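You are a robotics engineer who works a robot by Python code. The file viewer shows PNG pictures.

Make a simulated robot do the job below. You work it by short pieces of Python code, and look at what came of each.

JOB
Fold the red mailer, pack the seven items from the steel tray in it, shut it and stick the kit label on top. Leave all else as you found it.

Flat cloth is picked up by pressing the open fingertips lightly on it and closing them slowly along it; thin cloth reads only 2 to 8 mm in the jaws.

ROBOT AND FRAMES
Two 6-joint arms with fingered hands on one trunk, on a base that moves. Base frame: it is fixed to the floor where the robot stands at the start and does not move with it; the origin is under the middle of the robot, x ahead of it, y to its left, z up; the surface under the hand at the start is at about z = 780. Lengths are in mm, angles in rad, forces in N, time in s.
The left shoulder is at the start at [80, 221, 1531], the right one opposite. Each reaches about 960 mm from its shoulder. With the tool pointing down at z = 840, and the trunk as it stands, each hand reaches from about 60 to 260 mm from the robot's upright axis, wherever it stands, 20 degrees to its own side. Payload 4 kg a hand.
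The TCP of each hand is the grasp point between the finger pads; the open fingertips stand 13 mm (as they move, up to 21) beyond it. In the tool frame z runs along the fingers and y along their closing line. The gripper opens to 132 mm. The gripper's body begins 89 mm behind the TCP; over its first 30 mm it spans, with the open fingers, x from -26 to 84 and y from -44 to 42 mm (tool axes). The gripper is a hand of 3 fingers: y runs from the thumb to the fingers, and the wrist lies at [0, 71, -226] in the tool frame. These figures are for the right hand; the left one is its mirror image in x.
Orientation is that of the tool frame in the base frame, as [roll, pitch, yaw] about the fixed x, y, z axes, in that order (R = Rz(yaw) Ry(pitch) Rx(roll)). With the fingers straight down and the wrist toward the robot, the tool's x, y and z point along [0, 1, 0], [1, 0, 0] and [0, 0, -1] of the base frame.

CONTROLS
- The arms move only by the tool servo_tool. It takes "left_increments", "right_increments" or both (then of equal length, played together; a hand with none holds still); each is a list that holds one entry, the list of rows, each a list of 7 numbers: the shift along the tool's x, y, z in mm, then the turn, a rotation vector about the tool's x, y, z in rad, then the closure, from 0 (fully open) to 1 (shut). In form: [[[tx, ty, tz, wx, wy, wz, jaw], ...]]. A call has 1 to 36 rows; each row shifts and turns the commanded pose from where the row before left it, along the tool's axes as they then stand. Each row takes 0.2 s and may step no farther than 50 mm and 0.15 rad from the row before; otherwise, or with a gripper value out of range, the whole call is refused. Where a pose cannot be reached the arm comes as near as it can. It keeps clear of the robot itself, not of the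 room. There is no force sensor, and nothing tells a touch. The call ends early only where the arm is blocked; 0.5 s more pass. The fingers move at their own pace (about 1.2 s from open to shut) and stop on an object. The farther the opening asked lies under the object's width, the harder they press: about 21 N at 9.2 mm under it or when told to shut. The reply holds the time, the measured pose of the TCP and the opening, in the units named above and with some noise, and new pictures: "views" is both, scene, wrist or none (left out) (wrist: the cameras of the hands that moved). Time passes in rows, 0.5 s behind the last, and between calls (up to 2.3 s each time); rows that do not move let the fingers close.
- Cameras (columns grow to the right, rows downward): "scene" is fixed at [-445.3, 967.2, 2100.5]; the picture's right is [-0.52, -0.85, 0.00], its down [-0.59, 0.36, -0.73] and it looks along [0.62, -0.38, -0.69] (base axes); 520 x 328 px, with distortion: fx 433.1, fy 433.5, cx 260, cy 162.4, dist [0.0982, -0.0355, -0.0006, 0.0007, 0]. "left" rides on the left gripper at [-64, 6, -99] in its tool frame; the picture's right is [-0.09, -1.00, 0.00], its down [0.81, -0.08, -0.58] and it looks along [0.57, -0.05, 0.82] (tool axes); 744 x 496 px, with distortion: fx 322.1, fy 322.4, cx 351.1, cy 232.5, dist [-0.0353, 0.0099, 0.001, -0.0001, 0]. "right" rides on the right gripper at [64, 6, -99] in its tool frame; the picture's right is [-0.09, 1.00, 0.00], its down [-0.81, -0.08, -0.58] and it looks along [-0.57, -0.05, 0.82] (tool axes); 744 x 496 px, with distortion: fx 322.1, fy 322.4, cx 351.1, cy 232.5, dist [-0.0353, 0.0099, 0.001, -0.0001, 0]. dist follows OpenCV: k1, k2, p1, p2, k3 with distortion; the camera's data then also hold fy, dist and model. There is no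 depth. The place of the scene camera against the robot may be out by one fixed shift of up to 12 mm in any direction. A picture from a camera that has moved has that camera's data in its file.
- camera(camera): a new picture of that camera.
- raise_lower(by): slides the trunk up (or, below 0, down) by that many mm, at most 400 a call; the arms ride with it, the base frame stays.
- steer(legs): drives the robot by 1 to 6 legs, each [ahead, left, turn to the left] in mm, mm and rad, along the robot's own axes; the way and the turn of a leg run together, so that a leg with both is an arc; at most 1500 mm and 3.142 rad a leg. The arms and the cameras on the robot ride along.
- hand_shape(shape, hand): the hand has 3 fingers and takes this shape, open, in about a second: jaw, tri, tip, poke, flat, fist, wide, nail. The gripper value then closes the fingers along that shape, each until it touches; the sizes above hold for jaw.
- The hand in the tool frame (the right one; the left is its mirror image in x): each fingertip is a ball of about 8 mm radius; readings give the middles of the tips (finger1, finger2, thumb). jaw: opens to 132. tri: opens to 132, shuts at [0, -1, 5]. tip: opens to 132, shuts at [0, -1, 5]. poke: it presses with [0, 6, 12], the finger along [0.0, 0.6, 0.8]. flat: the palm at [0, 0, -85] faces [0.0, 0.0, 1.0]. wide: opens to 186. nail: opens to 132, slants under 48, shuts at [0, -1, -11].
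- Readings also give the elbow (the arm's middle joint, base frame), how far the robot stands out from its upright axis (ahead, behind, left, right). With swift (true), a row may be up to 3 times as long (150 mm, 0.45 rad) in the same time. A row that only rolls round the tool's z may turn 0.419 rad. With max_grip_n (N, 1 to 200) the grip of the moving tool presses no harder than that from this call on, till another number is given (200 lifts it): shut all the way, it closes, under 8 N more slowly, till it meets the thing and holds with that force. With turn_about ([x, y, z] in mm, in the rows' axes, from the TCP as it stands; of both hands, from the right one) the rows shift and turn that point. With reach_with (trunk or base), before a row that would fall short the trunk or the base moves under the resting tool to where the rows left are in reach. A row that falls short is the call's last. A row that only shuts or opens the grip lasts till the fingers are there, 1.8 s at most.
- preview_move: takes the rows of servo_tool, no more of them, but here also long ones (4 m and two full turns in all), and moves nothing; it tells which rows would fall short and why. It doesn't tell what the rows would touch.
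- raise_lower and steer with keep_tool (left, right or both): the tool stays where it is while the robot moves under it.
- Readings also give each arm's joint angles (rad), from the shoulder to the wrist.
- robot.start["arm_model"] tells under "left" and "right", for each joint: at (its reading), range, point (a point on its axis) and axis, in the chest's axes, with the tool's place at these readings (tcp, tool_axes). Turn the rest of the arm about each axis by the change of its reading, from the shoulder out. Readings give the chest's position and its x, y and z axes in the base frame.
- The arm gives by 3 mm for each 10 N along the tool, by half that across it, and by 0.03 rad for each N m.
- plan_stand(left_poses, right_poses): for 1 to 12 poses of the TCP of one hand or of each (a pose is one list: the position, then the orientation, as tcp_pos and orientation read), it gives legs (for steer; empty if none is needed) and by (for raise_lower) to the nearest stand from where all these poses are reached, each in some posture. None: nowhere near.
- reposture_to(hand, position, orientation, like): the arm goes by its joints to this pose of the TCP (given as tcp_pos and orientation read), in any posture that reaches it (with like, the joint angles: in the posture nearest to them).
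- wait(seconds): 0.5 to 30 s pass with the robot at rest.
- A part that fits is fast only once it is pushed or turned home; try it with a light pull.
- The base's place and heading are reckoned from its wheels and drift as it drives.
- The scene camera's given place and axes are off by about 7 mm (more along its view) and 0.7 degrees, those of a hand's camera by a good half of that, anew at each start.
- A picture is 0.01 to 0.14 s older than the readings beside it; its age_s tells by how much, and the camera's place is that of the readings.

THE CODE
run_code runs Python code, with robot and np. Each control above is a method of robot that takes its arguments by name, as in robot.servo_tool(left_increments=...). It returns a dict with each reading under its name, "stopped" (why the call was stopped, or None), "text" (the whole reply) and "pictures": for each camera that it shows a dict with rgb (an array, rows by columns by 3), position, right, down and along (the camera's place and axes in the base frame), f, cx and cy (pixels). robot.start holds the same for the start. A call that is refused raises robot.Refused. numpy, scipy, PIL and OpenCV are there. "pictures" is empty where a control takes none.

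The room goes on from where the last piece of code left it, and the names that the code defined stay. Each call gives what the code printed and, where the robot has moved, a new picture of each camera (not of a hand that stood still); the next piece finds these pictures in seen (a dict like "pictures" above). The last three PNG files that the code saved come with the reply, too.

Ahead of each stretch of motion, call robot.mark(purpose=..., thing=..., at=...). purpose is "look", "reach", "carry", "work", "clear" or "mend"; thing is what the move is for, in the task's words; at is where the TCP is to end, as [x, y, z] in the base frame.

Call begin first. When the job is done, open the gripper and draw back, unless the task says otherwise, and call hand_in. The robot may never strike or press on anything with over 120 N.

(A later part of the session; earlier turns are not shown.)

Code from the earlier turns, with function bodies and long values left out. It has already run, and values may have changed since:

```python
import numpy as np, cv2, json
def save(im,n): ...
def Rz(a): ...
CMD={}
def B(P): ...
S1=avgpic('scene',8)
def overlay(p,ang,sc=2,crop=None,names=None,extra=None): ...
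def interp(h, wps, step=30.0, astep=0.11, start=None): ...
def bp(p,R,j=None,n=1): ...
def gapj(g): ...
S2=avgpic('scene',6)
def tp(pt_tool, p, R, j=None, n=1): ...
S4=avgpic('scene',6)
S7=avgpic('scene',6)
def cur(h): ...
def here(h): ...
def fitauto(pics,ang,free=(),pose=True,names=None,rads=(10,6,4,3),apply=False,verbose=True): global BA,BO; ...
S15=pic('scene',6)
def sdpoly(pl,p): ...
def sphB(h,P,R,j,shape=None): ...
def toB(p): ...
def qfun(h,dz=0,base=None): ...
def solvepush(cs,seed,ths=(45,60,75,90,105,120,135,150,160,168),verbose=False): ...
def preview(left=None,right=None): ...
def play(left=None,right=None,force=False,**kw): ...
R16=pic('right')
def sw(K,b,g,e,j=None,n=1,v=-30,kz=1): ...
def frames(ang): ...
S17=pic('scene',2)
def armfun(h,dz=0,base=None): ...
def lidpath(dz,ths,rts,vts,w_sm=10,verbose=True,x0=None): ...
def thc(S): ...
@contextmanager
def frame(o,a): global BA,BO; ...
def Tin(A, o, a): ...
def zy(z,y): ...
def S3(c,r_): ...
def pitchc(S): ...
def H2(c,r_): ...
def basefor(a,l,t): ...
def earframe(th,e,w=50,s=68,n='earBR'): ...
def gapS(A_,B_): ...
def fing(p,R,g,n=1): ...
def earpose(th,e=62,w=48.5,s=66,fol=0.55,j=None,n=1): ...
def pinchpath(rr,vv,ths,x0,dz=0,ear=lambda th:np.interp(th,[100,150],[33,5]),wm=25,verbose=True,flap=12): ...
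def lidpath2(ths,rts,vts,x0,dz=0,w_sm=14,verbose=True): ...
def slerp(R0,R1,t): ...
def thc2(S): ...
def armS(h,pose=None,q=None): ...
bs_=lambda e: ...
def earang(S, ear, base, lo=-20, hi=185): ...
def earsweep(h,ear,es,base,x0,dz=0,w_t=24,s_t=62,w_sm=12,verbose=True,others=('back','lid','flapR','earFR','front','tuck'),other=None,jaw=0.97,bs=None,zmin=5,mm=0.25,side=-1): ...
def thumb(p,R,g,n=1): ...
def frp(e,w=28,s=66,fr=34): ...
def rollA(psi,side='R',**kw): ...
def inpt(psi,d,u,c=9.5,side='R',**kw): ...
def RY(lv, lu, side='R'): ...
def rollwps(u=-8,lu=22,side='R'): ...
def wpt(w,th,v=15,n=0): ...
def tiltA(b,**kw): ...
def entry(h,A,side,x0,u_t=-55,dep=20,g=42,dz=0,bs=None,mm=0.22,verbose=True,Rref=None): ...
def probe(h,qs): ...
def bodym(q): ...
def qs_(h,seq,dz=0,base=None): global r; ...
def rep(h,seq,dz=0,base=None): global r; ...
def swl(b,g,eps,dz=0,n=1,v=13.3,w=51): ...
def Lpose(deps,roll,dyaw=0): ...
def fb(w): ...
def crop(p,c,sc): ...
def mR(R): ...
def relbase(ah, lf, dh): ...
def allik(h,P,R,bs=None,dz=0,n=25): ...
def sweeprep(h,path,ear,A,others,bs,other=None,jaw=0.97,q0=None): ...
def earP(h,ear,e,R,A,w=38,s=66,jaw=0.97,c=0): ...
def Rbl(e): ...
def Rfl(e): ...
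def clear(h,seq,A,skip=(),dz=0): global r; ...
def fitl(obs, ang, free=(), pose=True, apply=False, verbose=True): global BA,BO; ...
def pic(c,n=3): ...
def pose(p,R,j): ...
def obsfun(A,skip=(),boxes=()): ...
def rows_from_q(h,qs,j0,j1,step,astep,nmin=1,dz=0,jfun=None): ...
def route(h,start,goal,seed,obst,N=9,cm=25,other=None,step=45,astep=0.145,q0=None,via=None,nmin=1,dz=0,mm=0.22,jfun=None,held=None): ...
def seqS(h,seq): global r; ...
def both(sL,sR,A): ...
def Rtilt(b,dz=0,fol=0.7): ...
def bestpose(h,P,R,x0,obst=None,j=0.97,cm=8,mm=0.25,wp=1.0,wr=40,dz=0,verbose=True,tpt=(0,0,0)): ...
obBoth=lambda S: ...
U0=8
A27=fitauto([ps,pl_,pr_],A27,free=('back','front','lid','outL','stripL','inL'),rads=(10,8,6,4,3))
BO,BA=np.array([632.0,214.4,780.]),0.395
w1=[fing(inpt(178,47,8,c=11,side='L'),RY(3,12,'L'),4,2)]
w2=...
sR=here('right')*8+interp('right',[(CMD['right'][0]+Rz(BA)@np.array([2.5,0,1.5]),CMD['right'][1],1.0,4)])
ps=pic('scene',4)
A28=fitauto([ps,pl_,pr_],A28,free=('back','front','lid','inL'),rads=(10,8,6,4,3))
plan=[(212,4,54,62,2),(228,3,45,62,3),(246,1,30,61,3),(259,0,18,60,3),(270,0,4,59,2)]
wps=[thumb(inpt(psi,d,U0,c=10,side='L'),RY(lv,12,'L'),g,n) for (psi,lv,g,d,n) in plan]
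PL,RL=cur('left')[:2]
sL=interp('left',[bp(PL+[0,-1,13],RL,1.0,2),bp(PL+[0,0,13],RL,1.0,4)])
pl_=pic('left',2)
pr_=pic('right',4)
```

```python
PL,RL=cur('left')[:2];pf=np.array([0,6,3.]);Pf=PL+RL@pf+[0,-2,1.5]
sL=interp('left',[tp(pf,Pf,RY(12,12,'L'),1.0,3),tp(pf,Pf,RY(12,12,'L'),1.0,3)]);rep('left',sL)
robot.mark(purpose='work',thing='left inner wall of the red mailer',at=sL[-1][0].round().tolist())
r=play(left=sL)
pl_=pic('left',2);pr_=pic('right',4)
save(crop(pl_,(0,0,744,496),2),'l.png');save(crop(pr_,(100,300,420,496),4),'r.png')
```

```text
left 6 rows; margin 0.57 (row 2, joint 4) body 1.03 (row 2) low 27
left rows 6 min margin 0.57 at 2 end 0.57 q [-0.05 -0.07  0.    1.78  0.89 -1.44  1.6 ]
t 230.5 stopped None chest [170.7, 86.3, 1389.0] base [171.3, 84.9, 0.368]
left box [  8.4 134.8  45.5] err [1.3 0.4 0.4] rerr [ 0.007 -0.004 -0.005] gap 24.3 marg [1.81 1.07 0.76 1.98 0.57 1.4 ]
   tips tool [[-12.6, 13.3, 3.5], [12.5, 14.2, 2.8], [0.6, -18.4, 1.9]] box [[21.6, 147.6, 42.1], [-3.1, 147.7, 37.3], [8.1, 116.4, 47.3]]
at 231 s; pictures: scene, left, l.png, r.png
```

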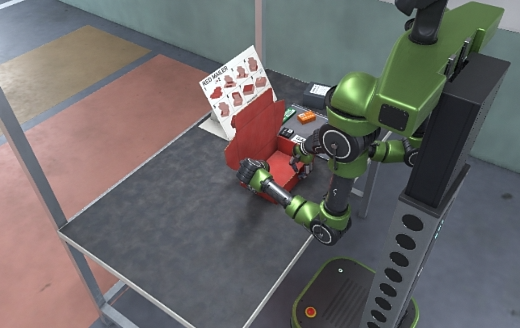

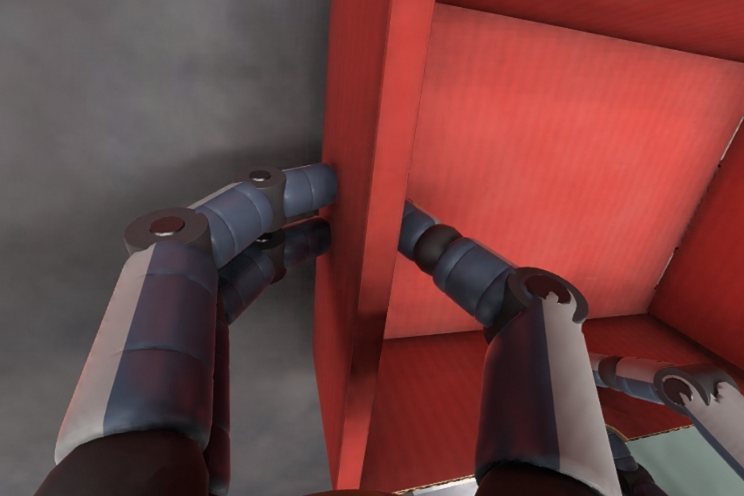

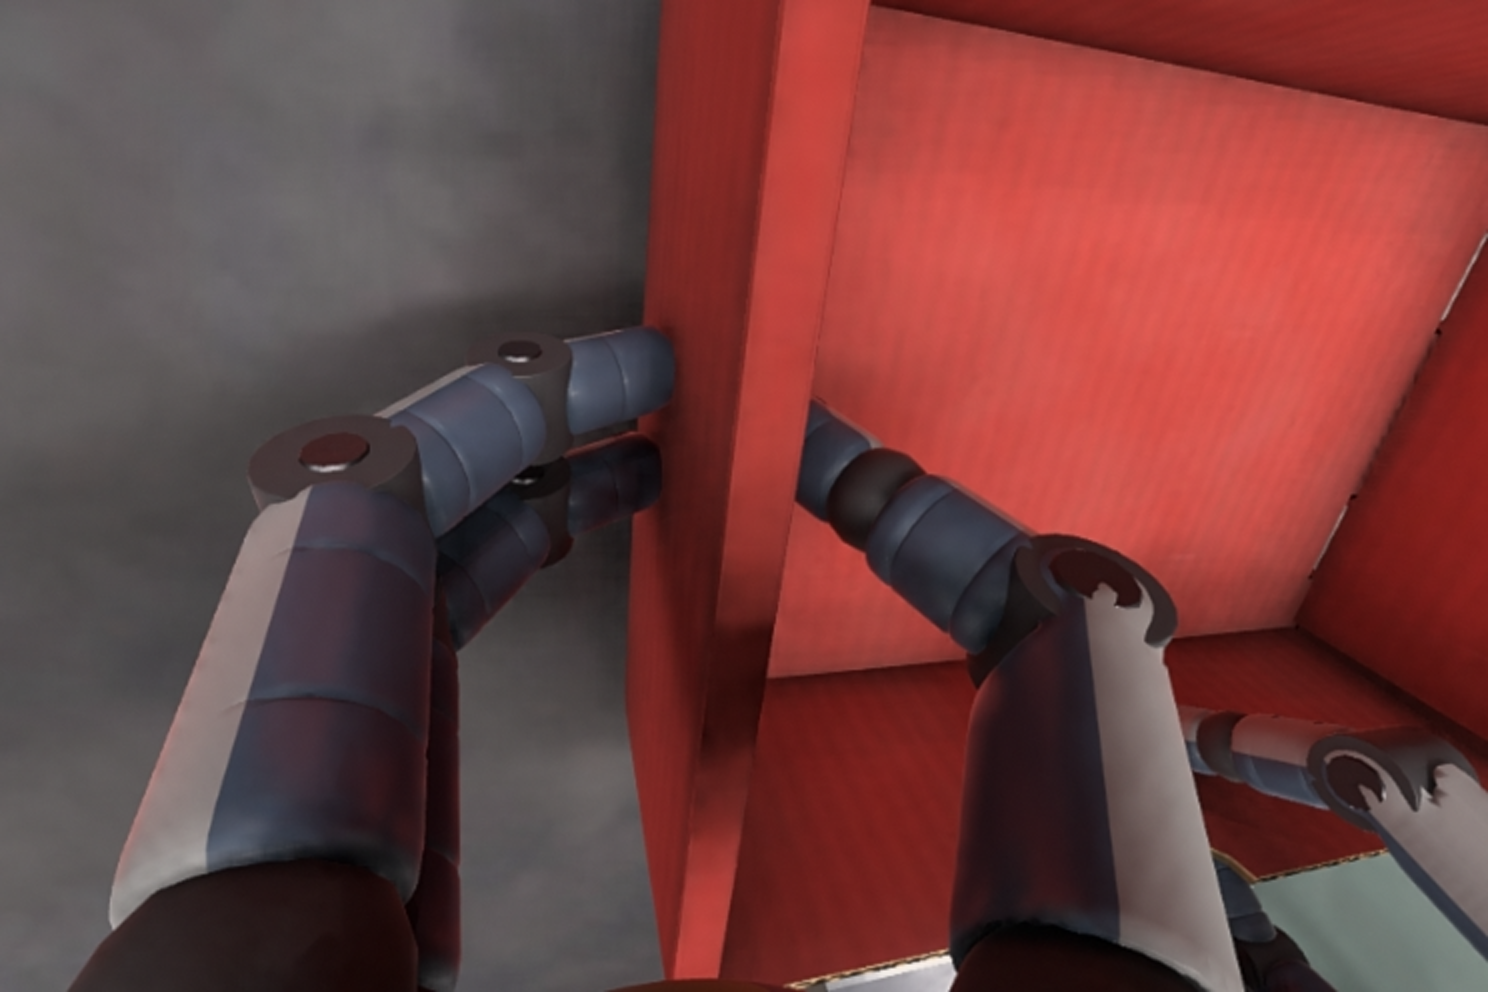

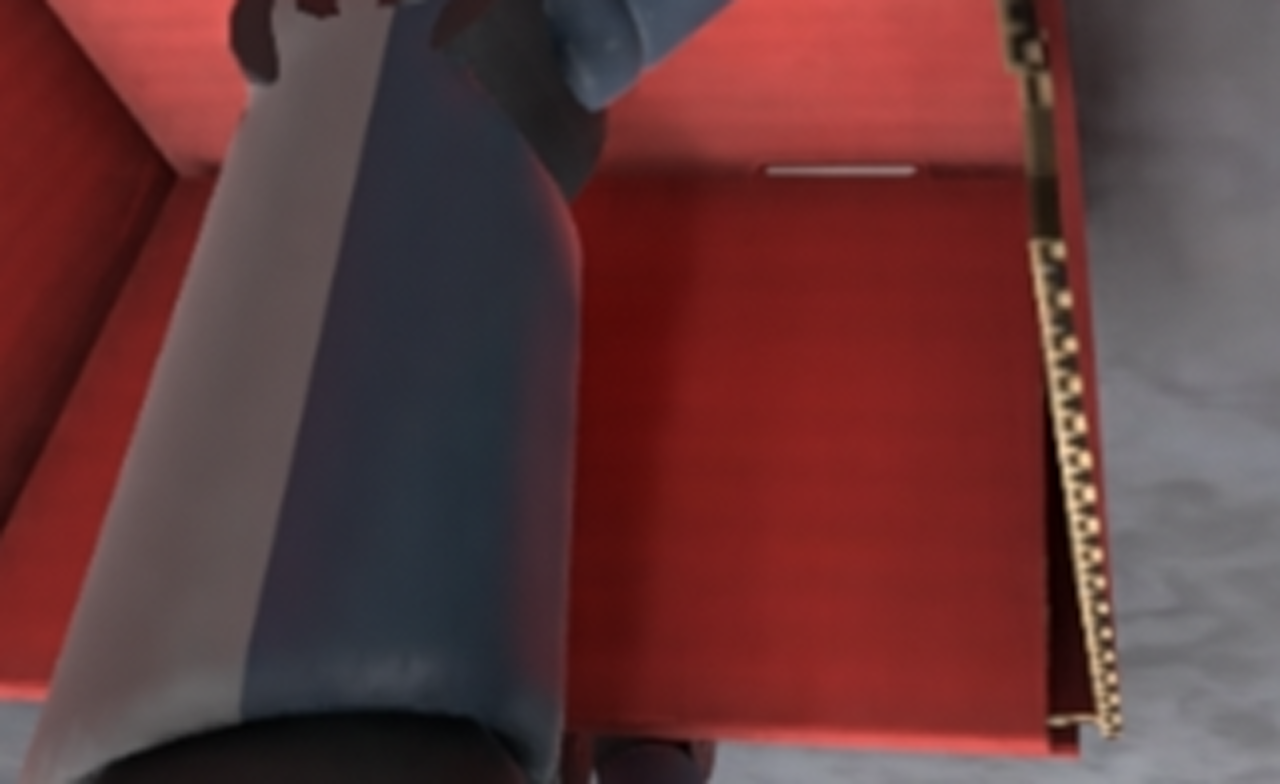

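```python
sL=interp('left',[bp((7,133,43),RY(8,12,'L'),1.0,1),bp((7,131,35),RY(3,12,'L'),1.0,2),bp((7,131,21),RY(0,12,'L'),1.0,3)]);rep('left',sL)
robot.mark(purpose='mend',thing='left inner wall of the red mailer',at=sL[-1][0].round().tolist())
r=play(left=sL,max_grip_n=8)
pl_=pic('left',2);pr_=pic('right',4)
save(crop(pl_,(0,0,744,496),2),'l.png');save(crop(pr_,(100,300,420,496),4),'r.png')
```

```text
left 6 rows; margin 0.58 (row 0, joint 4) body 1.03 (row 0) low 5
left rows 6 min margin 0.58 at 0 end 0.62 q [-0.19 -0.05  0.    1.76  0.65 -1.38  1.69]
t 232.8 stopped None chest [168.3, 85.9, 1389.1] base [171.3, 84.8, 0.368]
left box [  7.8 129.5  27.7] err [ 0.8 -1.5  6.7] rerr [-0.005 -0.01  -0.002] gap 24.0 marg [1.68 1.09 0.78 2.21 0.62 1.31]
   tips tool [[-12.7, 16.8, 4.6], [12.2, 17.4, 4.0], [0.0, -19.4, 2.5]] box [[21.2, 146.2, 25.8], [-3.2, 146.8, 21.0], [8.3, 110.0, 25.4]]
at 233 s; pictures: scene, left, l.png, r.png
```

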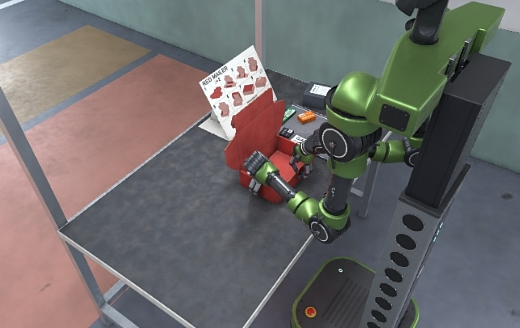

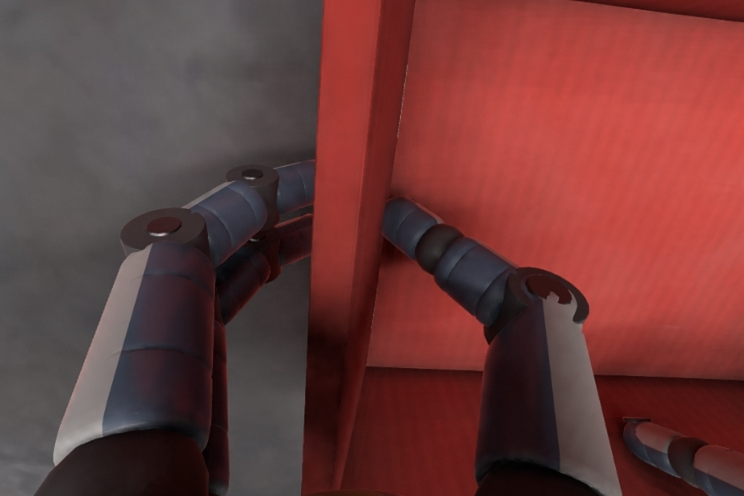

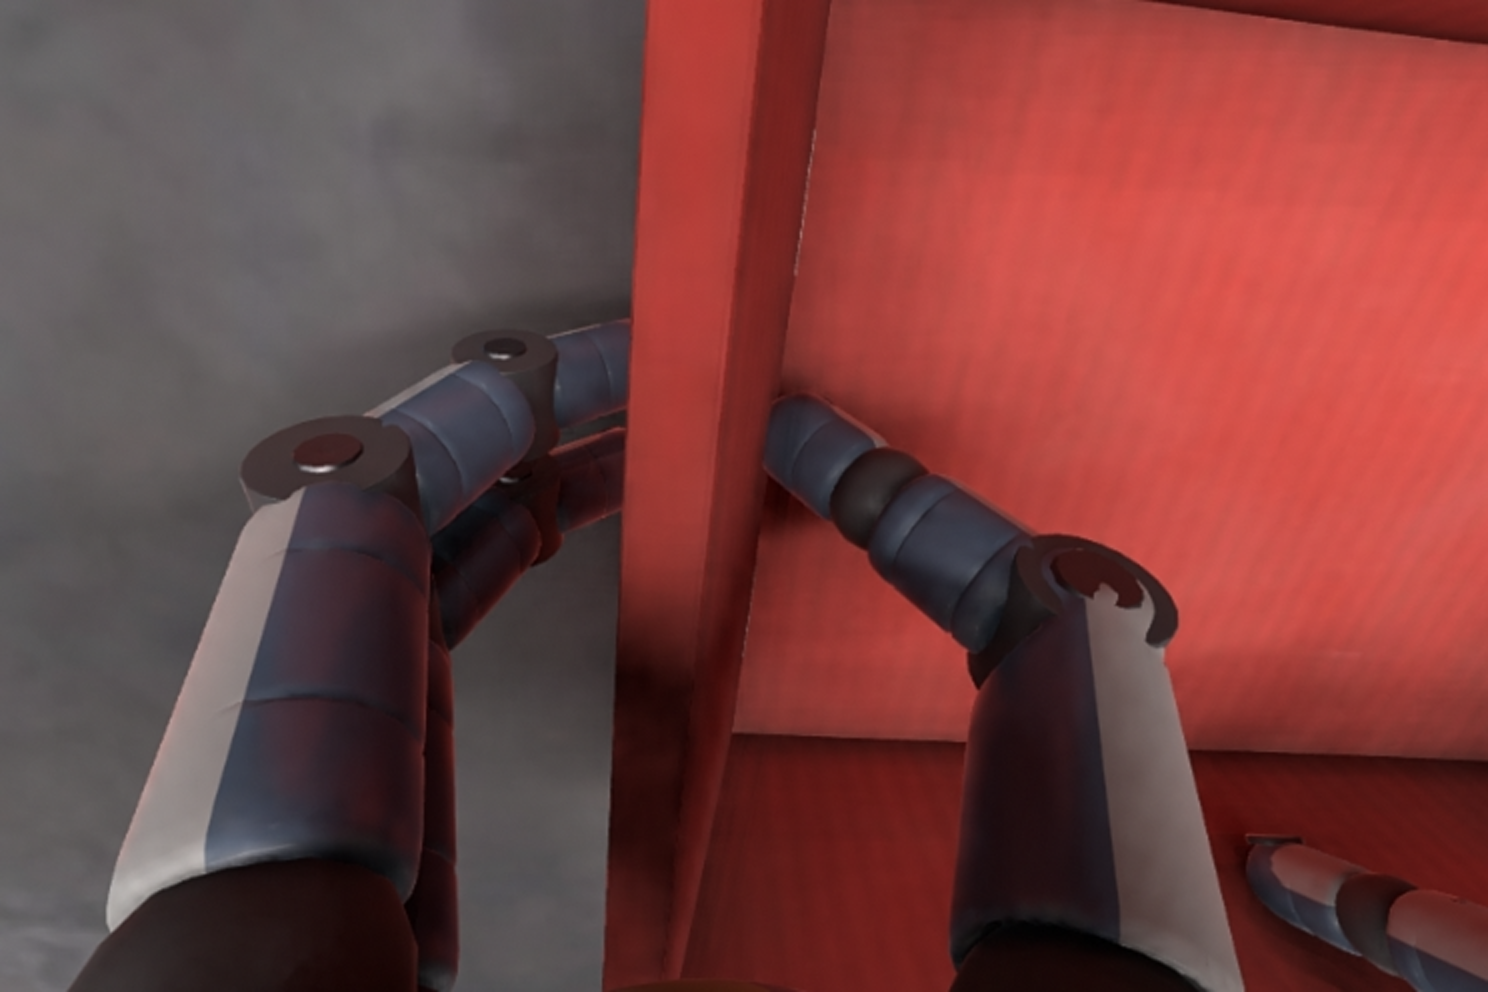

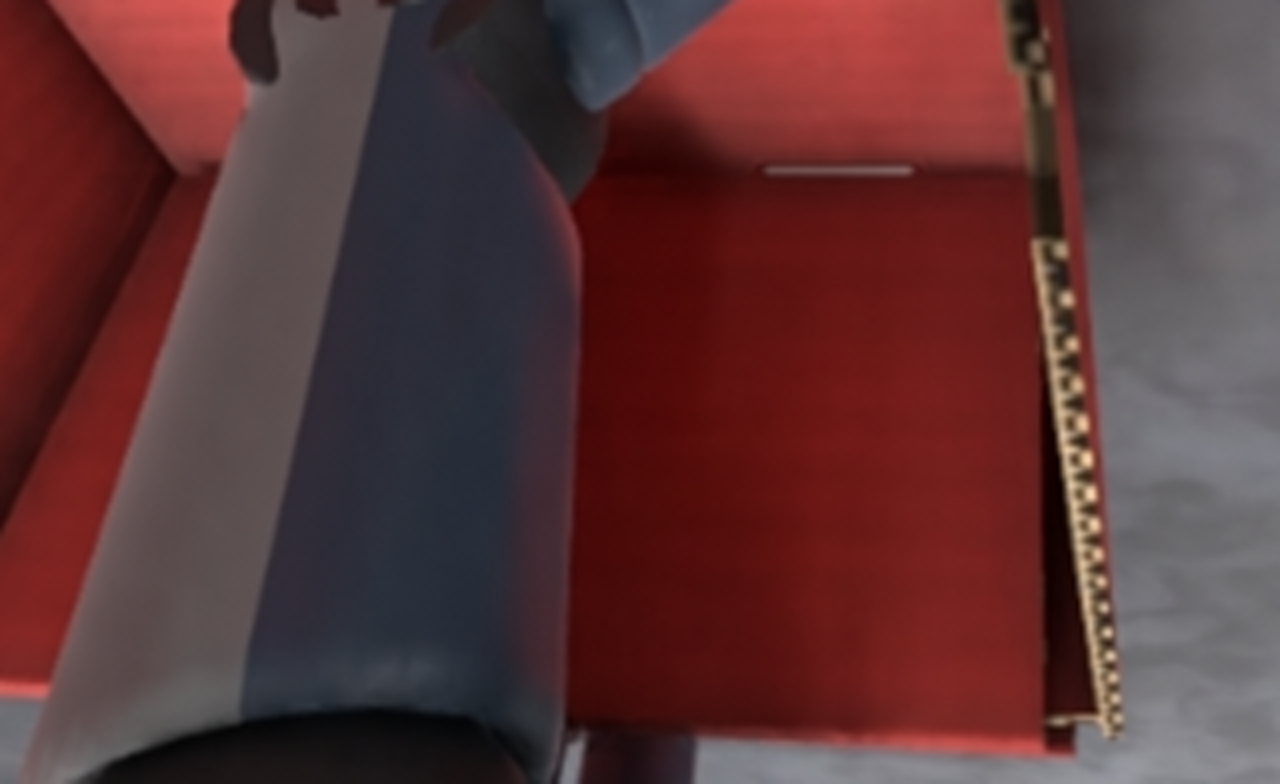

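```python
sL=interp('left',[bp((7.5,132,28.5),RY(1,12,'L'),1.0,1),bp((7.5,135.5,29),RY(4,12,'L'),1.0,4),bp((7.5,135.5,29),RY(4,12,'L'),1.0,3)]);rep('left',sL)
robot.mark(purpose='work',thing='left inner wall of the red mailer',at=sL[-1][0].round().tolist())
r=play(left=sL,max_grip_n=200)
pl_=pic('left',2);pr_=pic('right',4)
save(crop(pl_,(0,0,744,496),2),'l.png');save(crop(pr_,(100,300,420,496),4),'r.png')
```

```text
left 8 rows; margin 0.60 (row 4, joint 4) body 1.04 (row 4) low 12
left rows 8 min margin 0.60 at 4 end 0.60 q [-0.13 -0.06  0.    1.77  0.73 -1.41  1.65]
t 235.0 stopped None chest [169.7, 85.3, 1389.1] base [171.3, 84.9, 0.368]
left box [  6.  135.5  28.8] err [-1.5  0.  -0.2] rerr [ 0.004 -0.002 -0.003] gap 16.4 marg [1.73 1.08 0.78 2.13 0.6  1.35]
   tips tool [[-11.9, 10.8, 3.5], [12.3, 11.3, 2.6], [0.2, -11.8, 1.4]] box [[18.4, 146.2, 27.2], [-5.4, 146.5, 22.9], [6.1, 123.7, 28.2]]
at 235 s; pictures: scene, left, l.png, r.png
```

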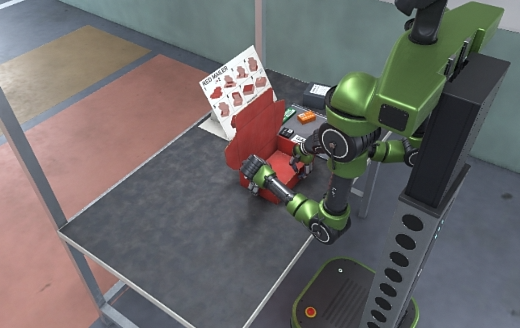

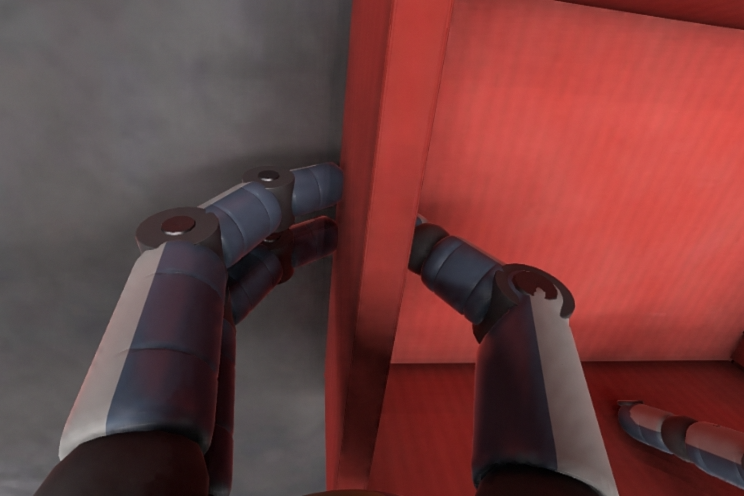

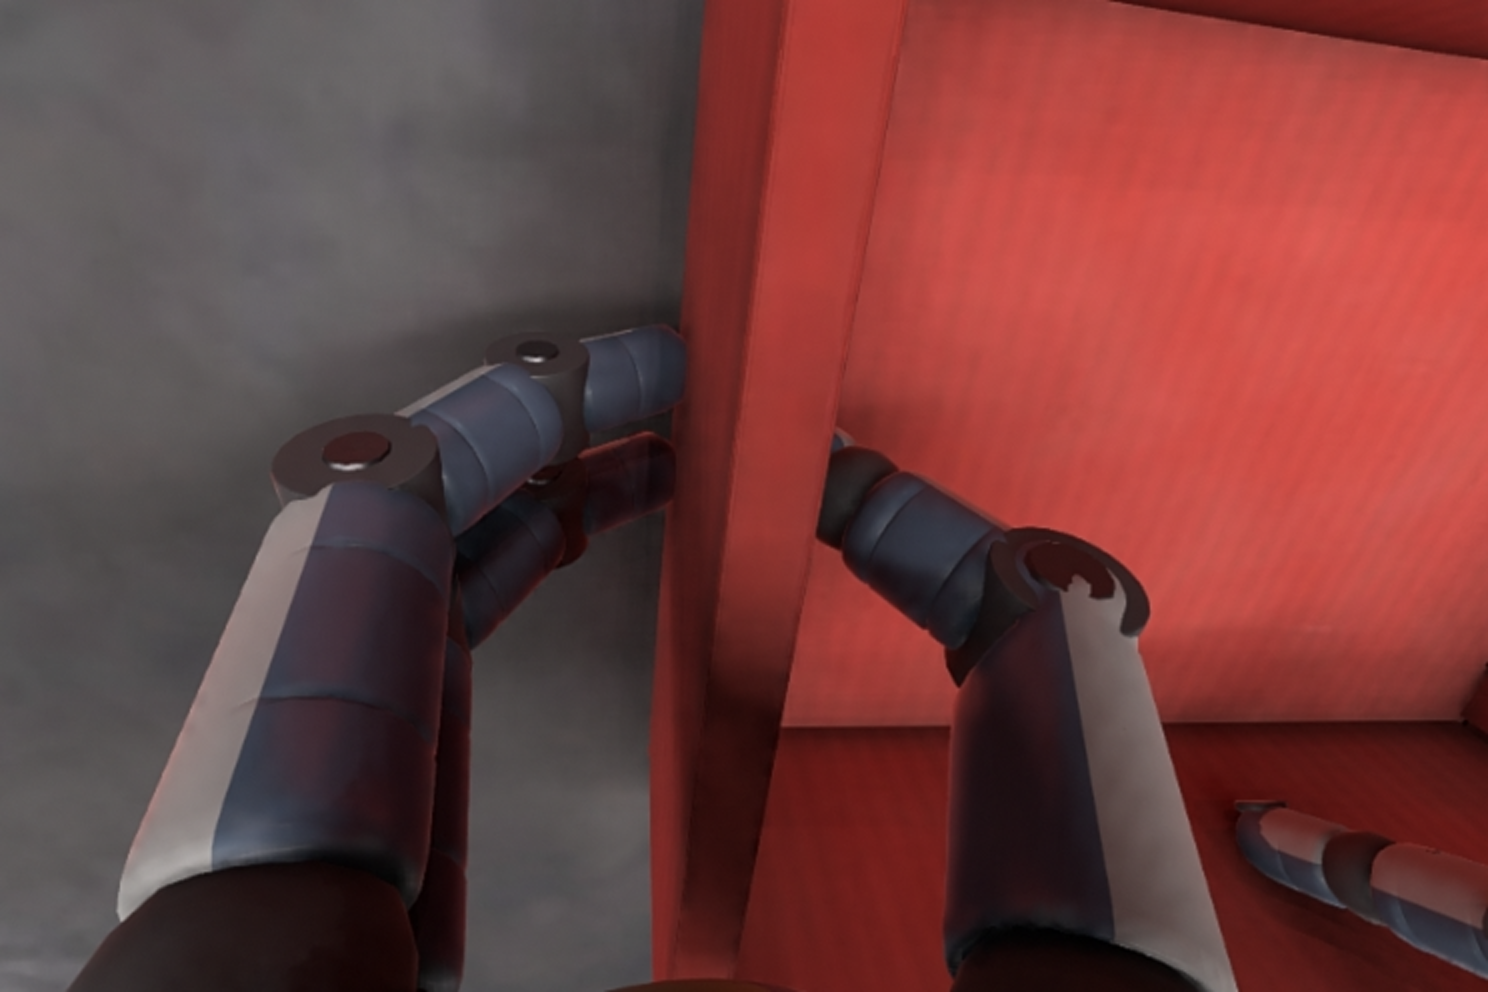

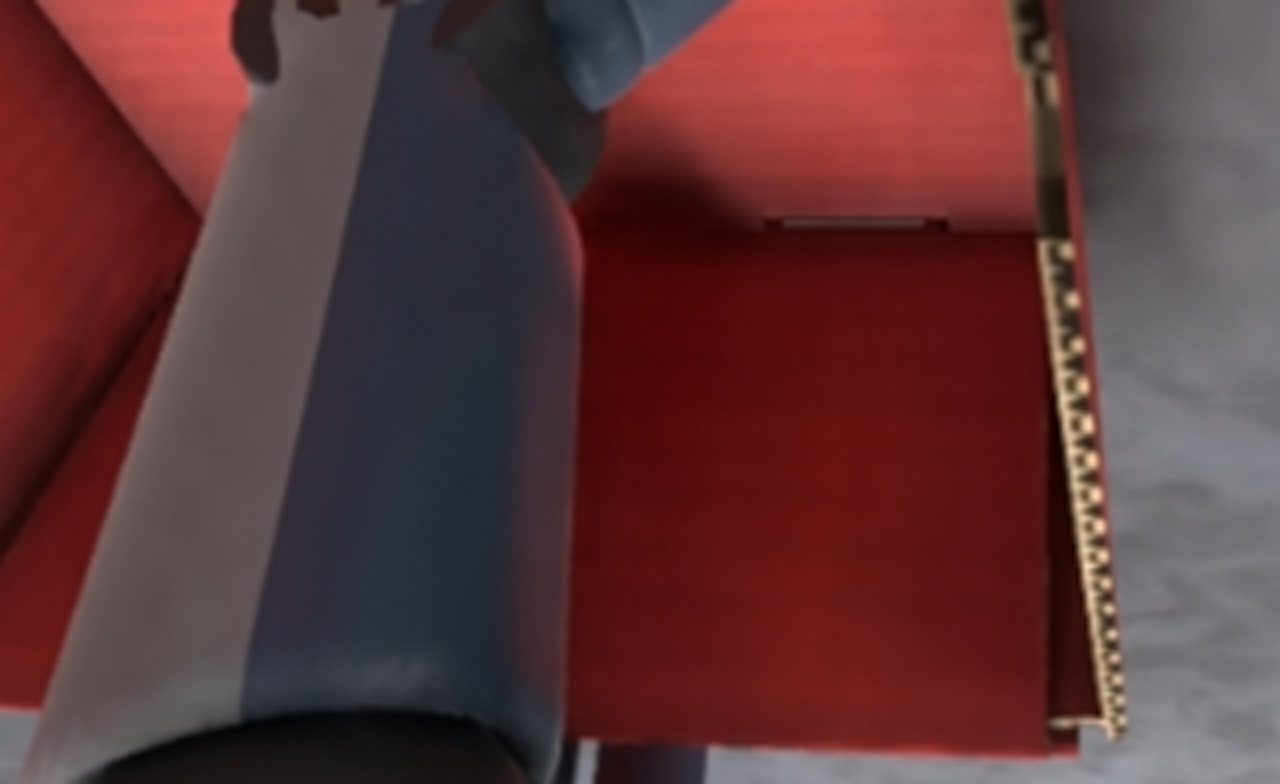

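```python
sL=interp('left',[bp((7.5,135.7,24.5),RY(0,12,'L'),1.0,2),bp((7.5,135.7,24.5),RY(0,12,'L'),1.0,1),bp((7.5,135.7,28.5),RY(0,12,'L'),1.0,1)])
robot.mark(purpose='work',thing='left inner wall of the red mailer',at=sL[-1][0].round().tolist())
r=play(left=sL)
PR,RR=cur('right')[:2]
sL=interp('left',[bp((7.5,135.7,28.5),RY(0,12,'L'),gapj(38),1)])
sR=interp('right',[bp(PR+[-2,0,3],RR,gapj(30),1)])
robot.mark(purpose='clear',thing='red mailer',at=sL[-1][0].round().tolist())
r=play(left=sL,right=sR)
pl_=pic('left',2);pr_=pic('right',4)
save(crop(pl_,(0,0,744,496),2),'l.png');save(crop(pr_,(100,300,420,496),4),'r.png')
```

```text
left rows 4 min margin 0.60 at 3 end 0.60 q [-0.17 -0.05  0.    1.78  0.65 -1.41  1.69]
t 236.2 stopped None chest [169.6, 85.1, 1389.0] base [171.3, 84.8, 0.368]
left box [  8.1 135.   27.8] err [ 0.6 -0.7 -0.7] rerr [ 0.003 -0.004 -0.001] gap 15.1 marg [1.69 1.09 0.77 2.21 0.61 1.31]
   tips tool [[-12.5, 9.6, 3.7], [11.6, 9.4, 3.4], [-0.4, -10.7, 0.0]] box [[21.1, 144.6, 26.9], [-2.5, 144.4, 22.0], [8.4, 124.3, 27.9]]
left rows 1 min margin 0.60 at 0 end 0.60 q [-0.17 -0.05  0.    1.78  0.65 -1.41  1.69]
right rows 1 min margin 0.48 at 0 end 0.48 q [-0.59 -0.29  0.    2.05 -0.41 -1.13 -2.52]
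t 237.7 stopped None chest [170.8, 86.4, 1390.2] base [171.4, 84.8, 0.368]
left box [  6.6 134.9  27.9] err [-0.9 -0.8 -0.6] rerr [ 0.003 -0.003 -0.004] gap 37.2 marg [1.69 1.08 0.77 2.21 0.6  1.31]
   tips tool [[-12.1, 25.8, 5.2], [12.4, 26.9, 5.1], [0.5, -28.2, 4.1]] box [[19.7, 160.7, 25.4], [-4.3, 161.9, 20.3], [6.9, 106.7, 23.7]]
right box [-95.7 -20.6  46. ] err [-0.7 -0.6  0. ] rerr [-0.     0.001  0.001] gap 28.6 marg [1.27 0.84 0.5  2.44 0.88 0.49]
   tips tool [[11.5, 23.3, 4.8], [-12.3, 23.0, 4.6], [-0.4, -23.9, 3.5]] box [[-118.7, -32.1, 40.0], [-118.4, -8.3, 40.2], [-71.6, -20.2, 43.7]]
at 238 s; pictures: scene, right, left, l.png, r.png
```

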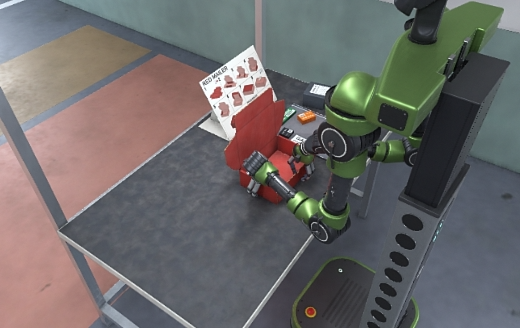

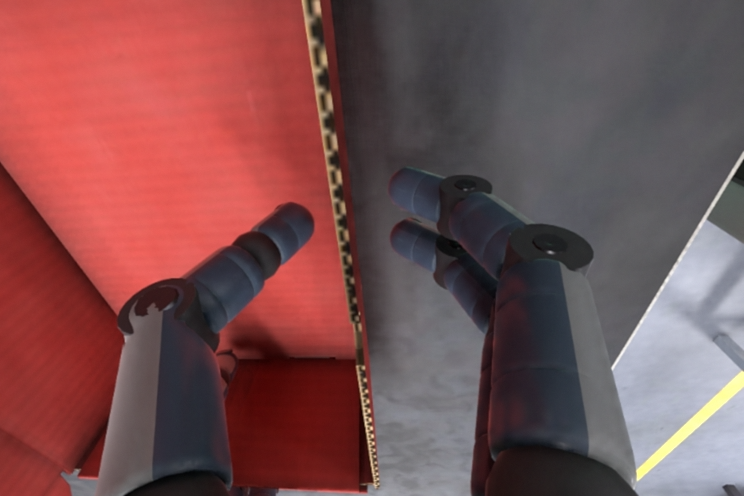

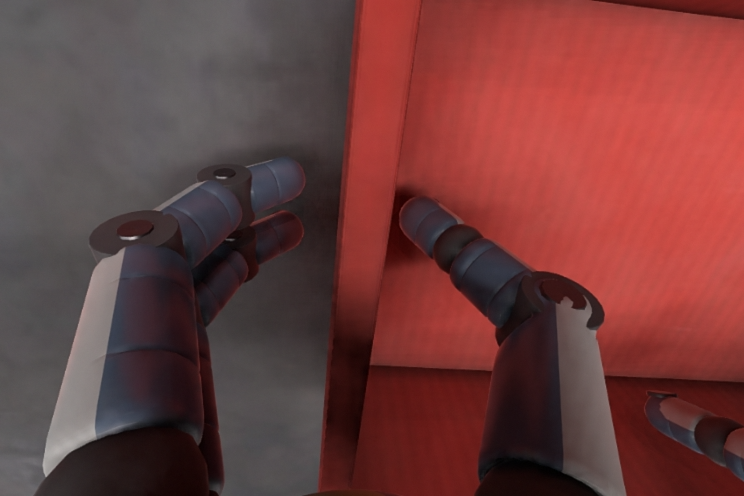

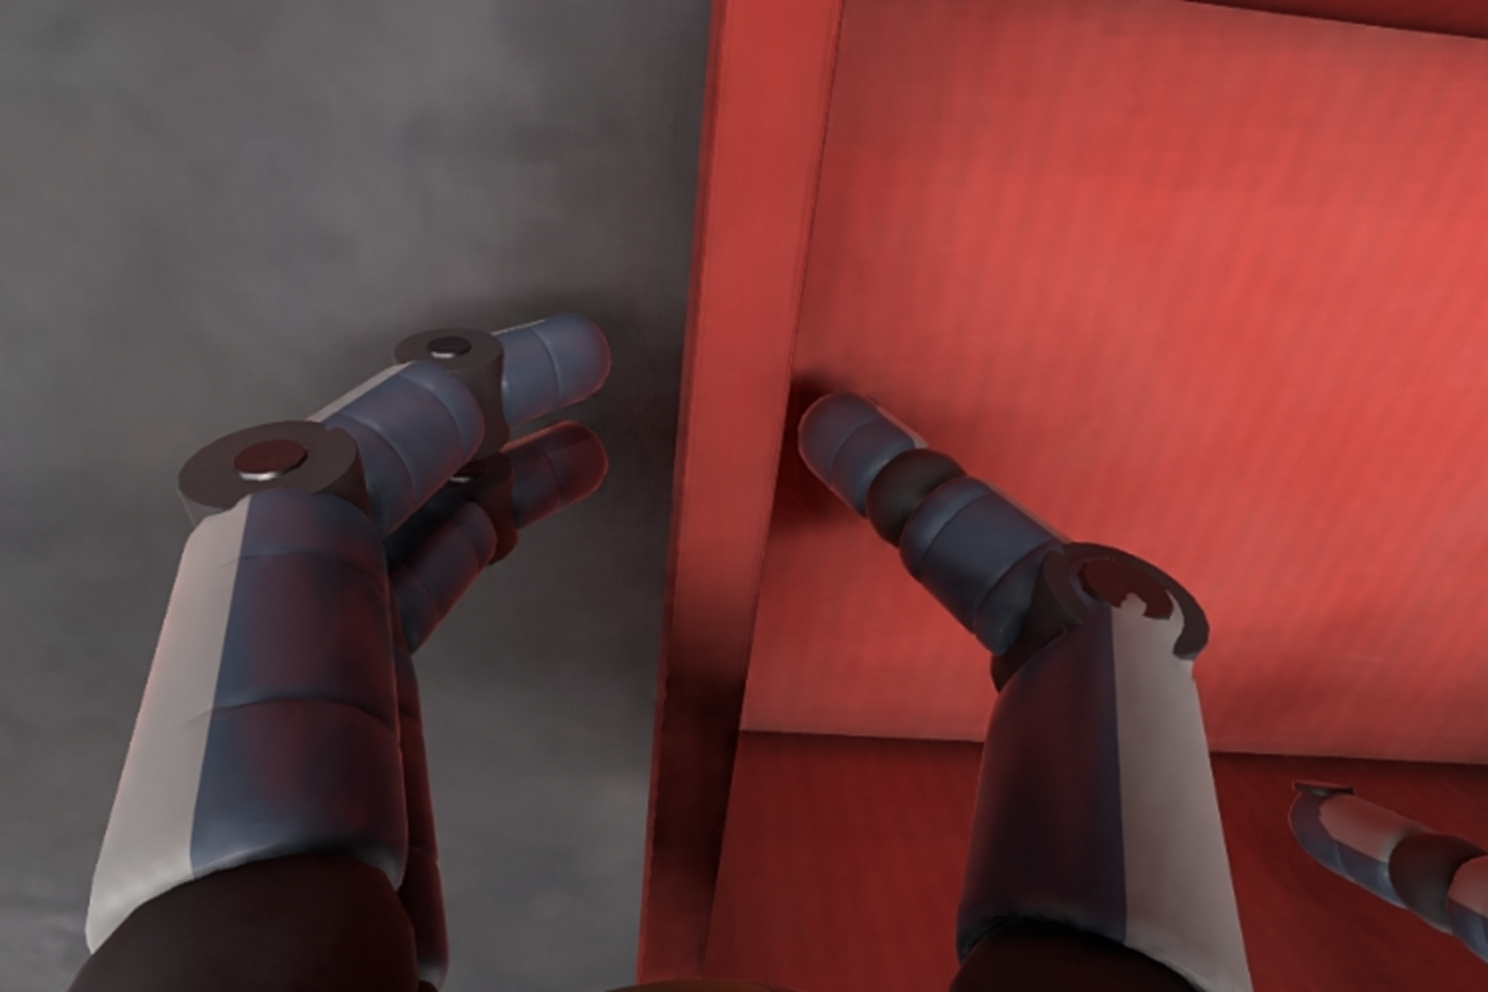

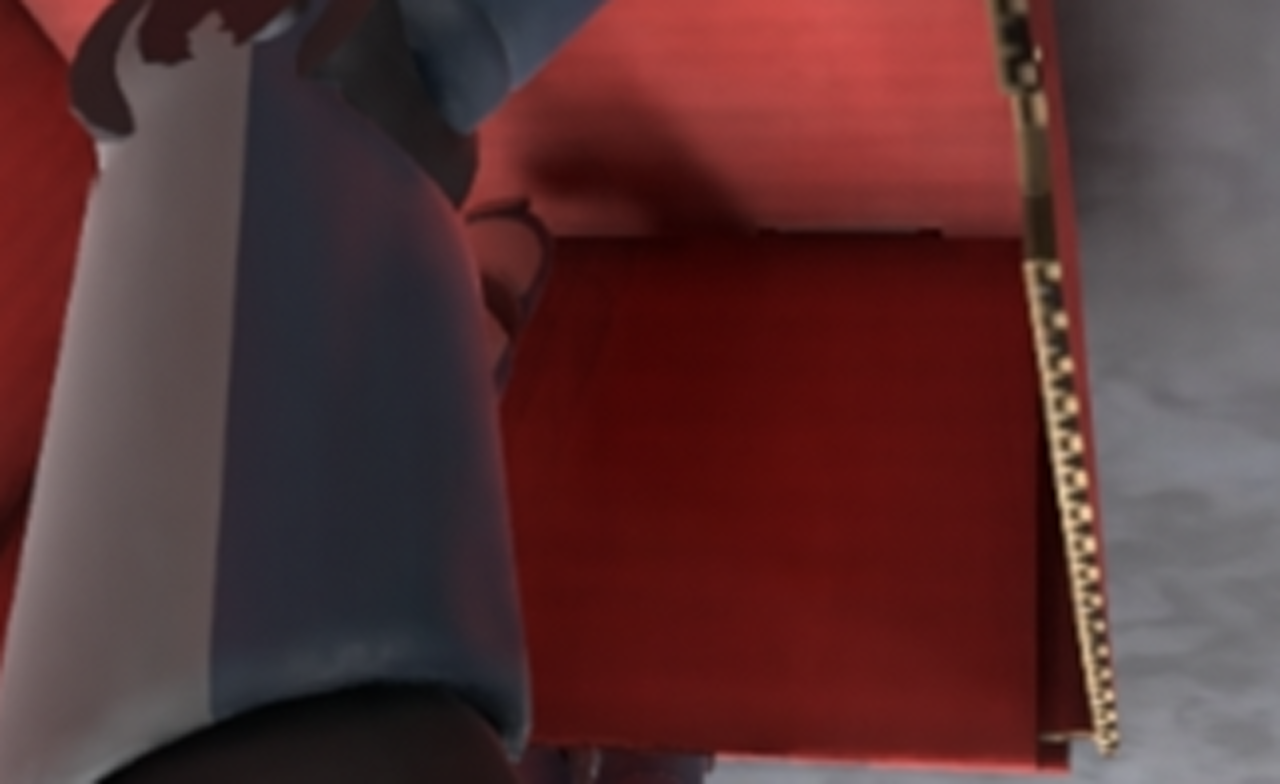

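```python
ps=pic('scene',8)
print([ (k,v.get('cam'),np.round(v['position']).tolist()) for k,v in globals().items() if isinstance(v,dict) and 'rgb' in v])
p0=robot.start['pictures'];print({k:np.round(v['position']).tolist() for k,v in p0.items()})
save(np.hstack([crop(ps,(260,70,380,190),7),crop(p0['scene'],(260,70,380,190),7)]),'s.png')
```

```text
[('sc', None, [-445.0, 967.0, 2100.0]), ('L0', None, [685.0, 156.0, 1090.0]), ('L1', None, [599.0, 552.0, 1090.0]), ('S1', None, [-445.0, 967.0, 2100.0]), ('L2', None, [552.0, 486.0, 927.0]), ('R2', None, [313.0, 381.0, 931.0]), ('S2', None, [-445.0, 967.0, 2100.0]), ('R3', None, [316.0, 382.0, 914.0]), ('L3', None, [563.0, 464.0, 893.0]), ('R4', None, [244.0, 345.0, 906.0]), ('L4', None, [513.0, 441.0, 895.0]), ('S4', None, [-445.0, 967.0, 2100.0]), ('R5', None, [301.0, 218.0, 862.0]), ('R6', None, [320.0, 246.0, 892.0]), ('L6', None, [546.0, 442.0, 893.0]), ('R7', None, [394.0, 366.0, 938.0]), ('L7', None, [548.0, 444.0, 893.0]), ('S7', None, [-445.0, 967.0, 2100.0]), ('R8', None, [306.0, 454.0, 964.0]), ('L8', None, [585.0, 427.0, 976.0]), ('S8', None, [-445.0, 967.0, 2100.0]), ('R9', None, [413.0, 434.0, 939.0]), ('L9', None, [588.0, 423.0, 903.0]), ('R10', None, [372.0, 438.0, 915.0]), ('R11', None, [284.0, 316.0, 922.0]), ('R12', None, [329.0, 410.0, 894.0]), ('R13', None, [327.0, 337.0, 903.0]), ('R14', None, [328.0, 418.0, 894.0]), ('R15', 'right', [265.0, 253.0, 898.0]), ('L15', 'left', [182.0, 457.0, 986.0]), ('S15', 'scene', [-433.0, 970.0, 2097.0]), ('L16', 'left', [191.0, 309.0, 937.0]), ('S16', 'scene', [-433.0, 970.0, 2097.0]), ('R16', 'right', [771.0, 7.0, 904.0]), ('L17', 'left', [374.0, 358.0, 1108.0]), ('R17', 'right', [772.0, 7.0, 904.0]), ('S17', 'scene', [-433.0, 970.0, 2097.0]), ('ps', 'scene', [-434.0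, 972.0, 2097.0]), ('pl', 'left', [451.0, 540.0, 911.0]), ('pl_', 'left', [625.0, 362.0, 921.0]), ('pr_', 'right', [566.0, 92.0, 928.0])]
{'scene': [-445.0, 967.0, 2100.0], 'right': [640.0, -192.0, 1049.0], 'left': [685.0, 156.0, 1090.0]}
at 238 s; pictures: s.png
```

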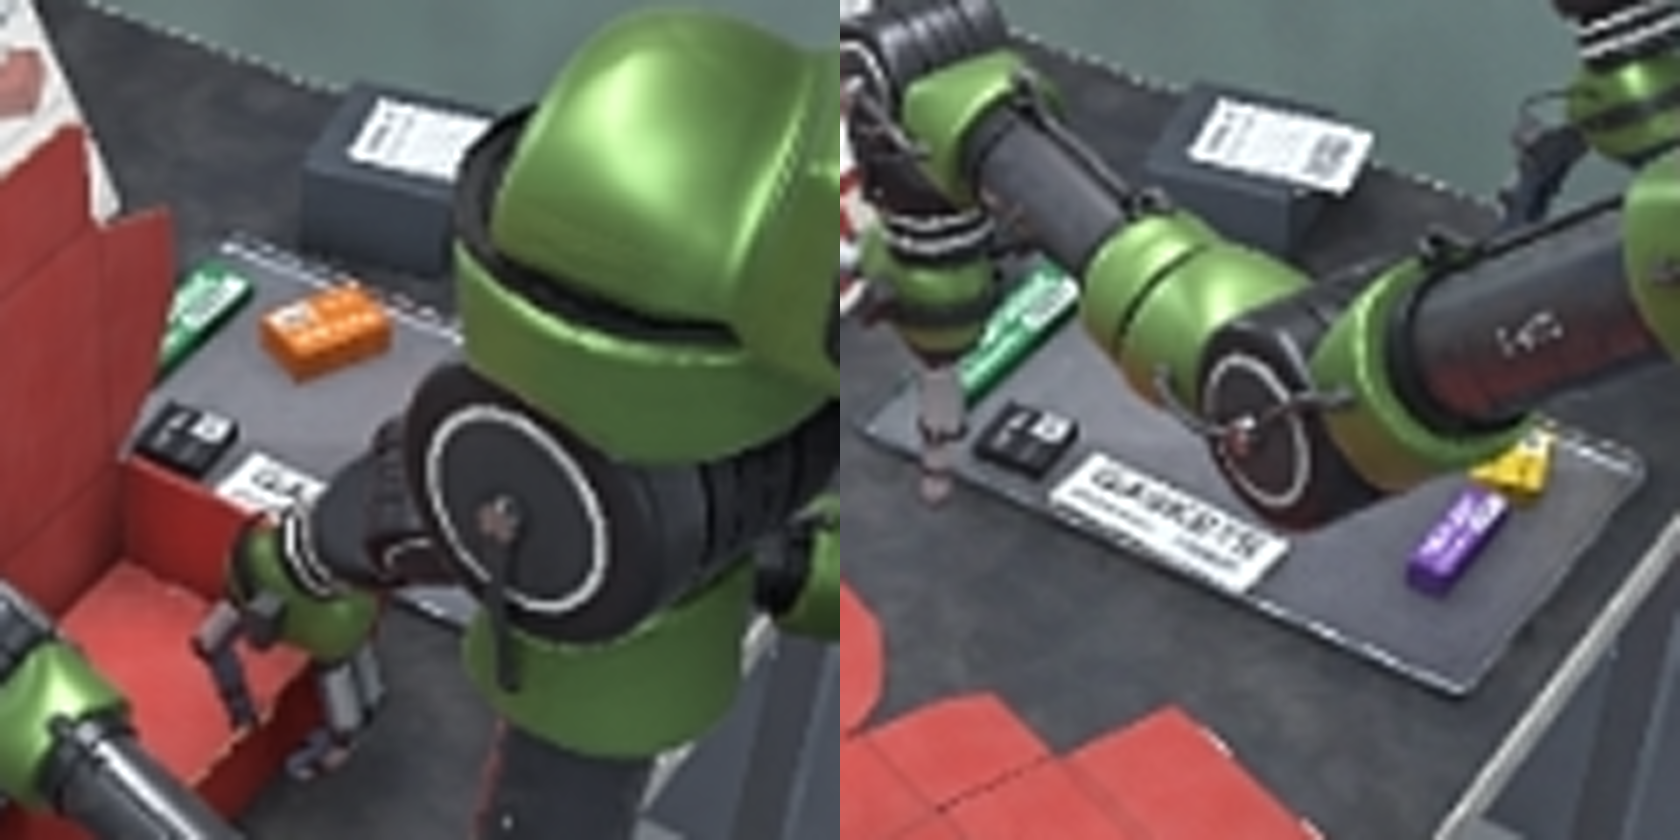

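```python
save(crop(p0['right'],(0,0,744,496),2),'r.png');save(crop(R16,(0,0,744,496),2),'l.png')
save(np.vstack([np.hstack([crop(s_,(270,80,370,180),6) for s_ in row]) for row in ((S1,S2,S4),(S7,S15,S17))]),'s.png')
```

```text
at 238 s; pictures: r.png, l.png, s.png
```

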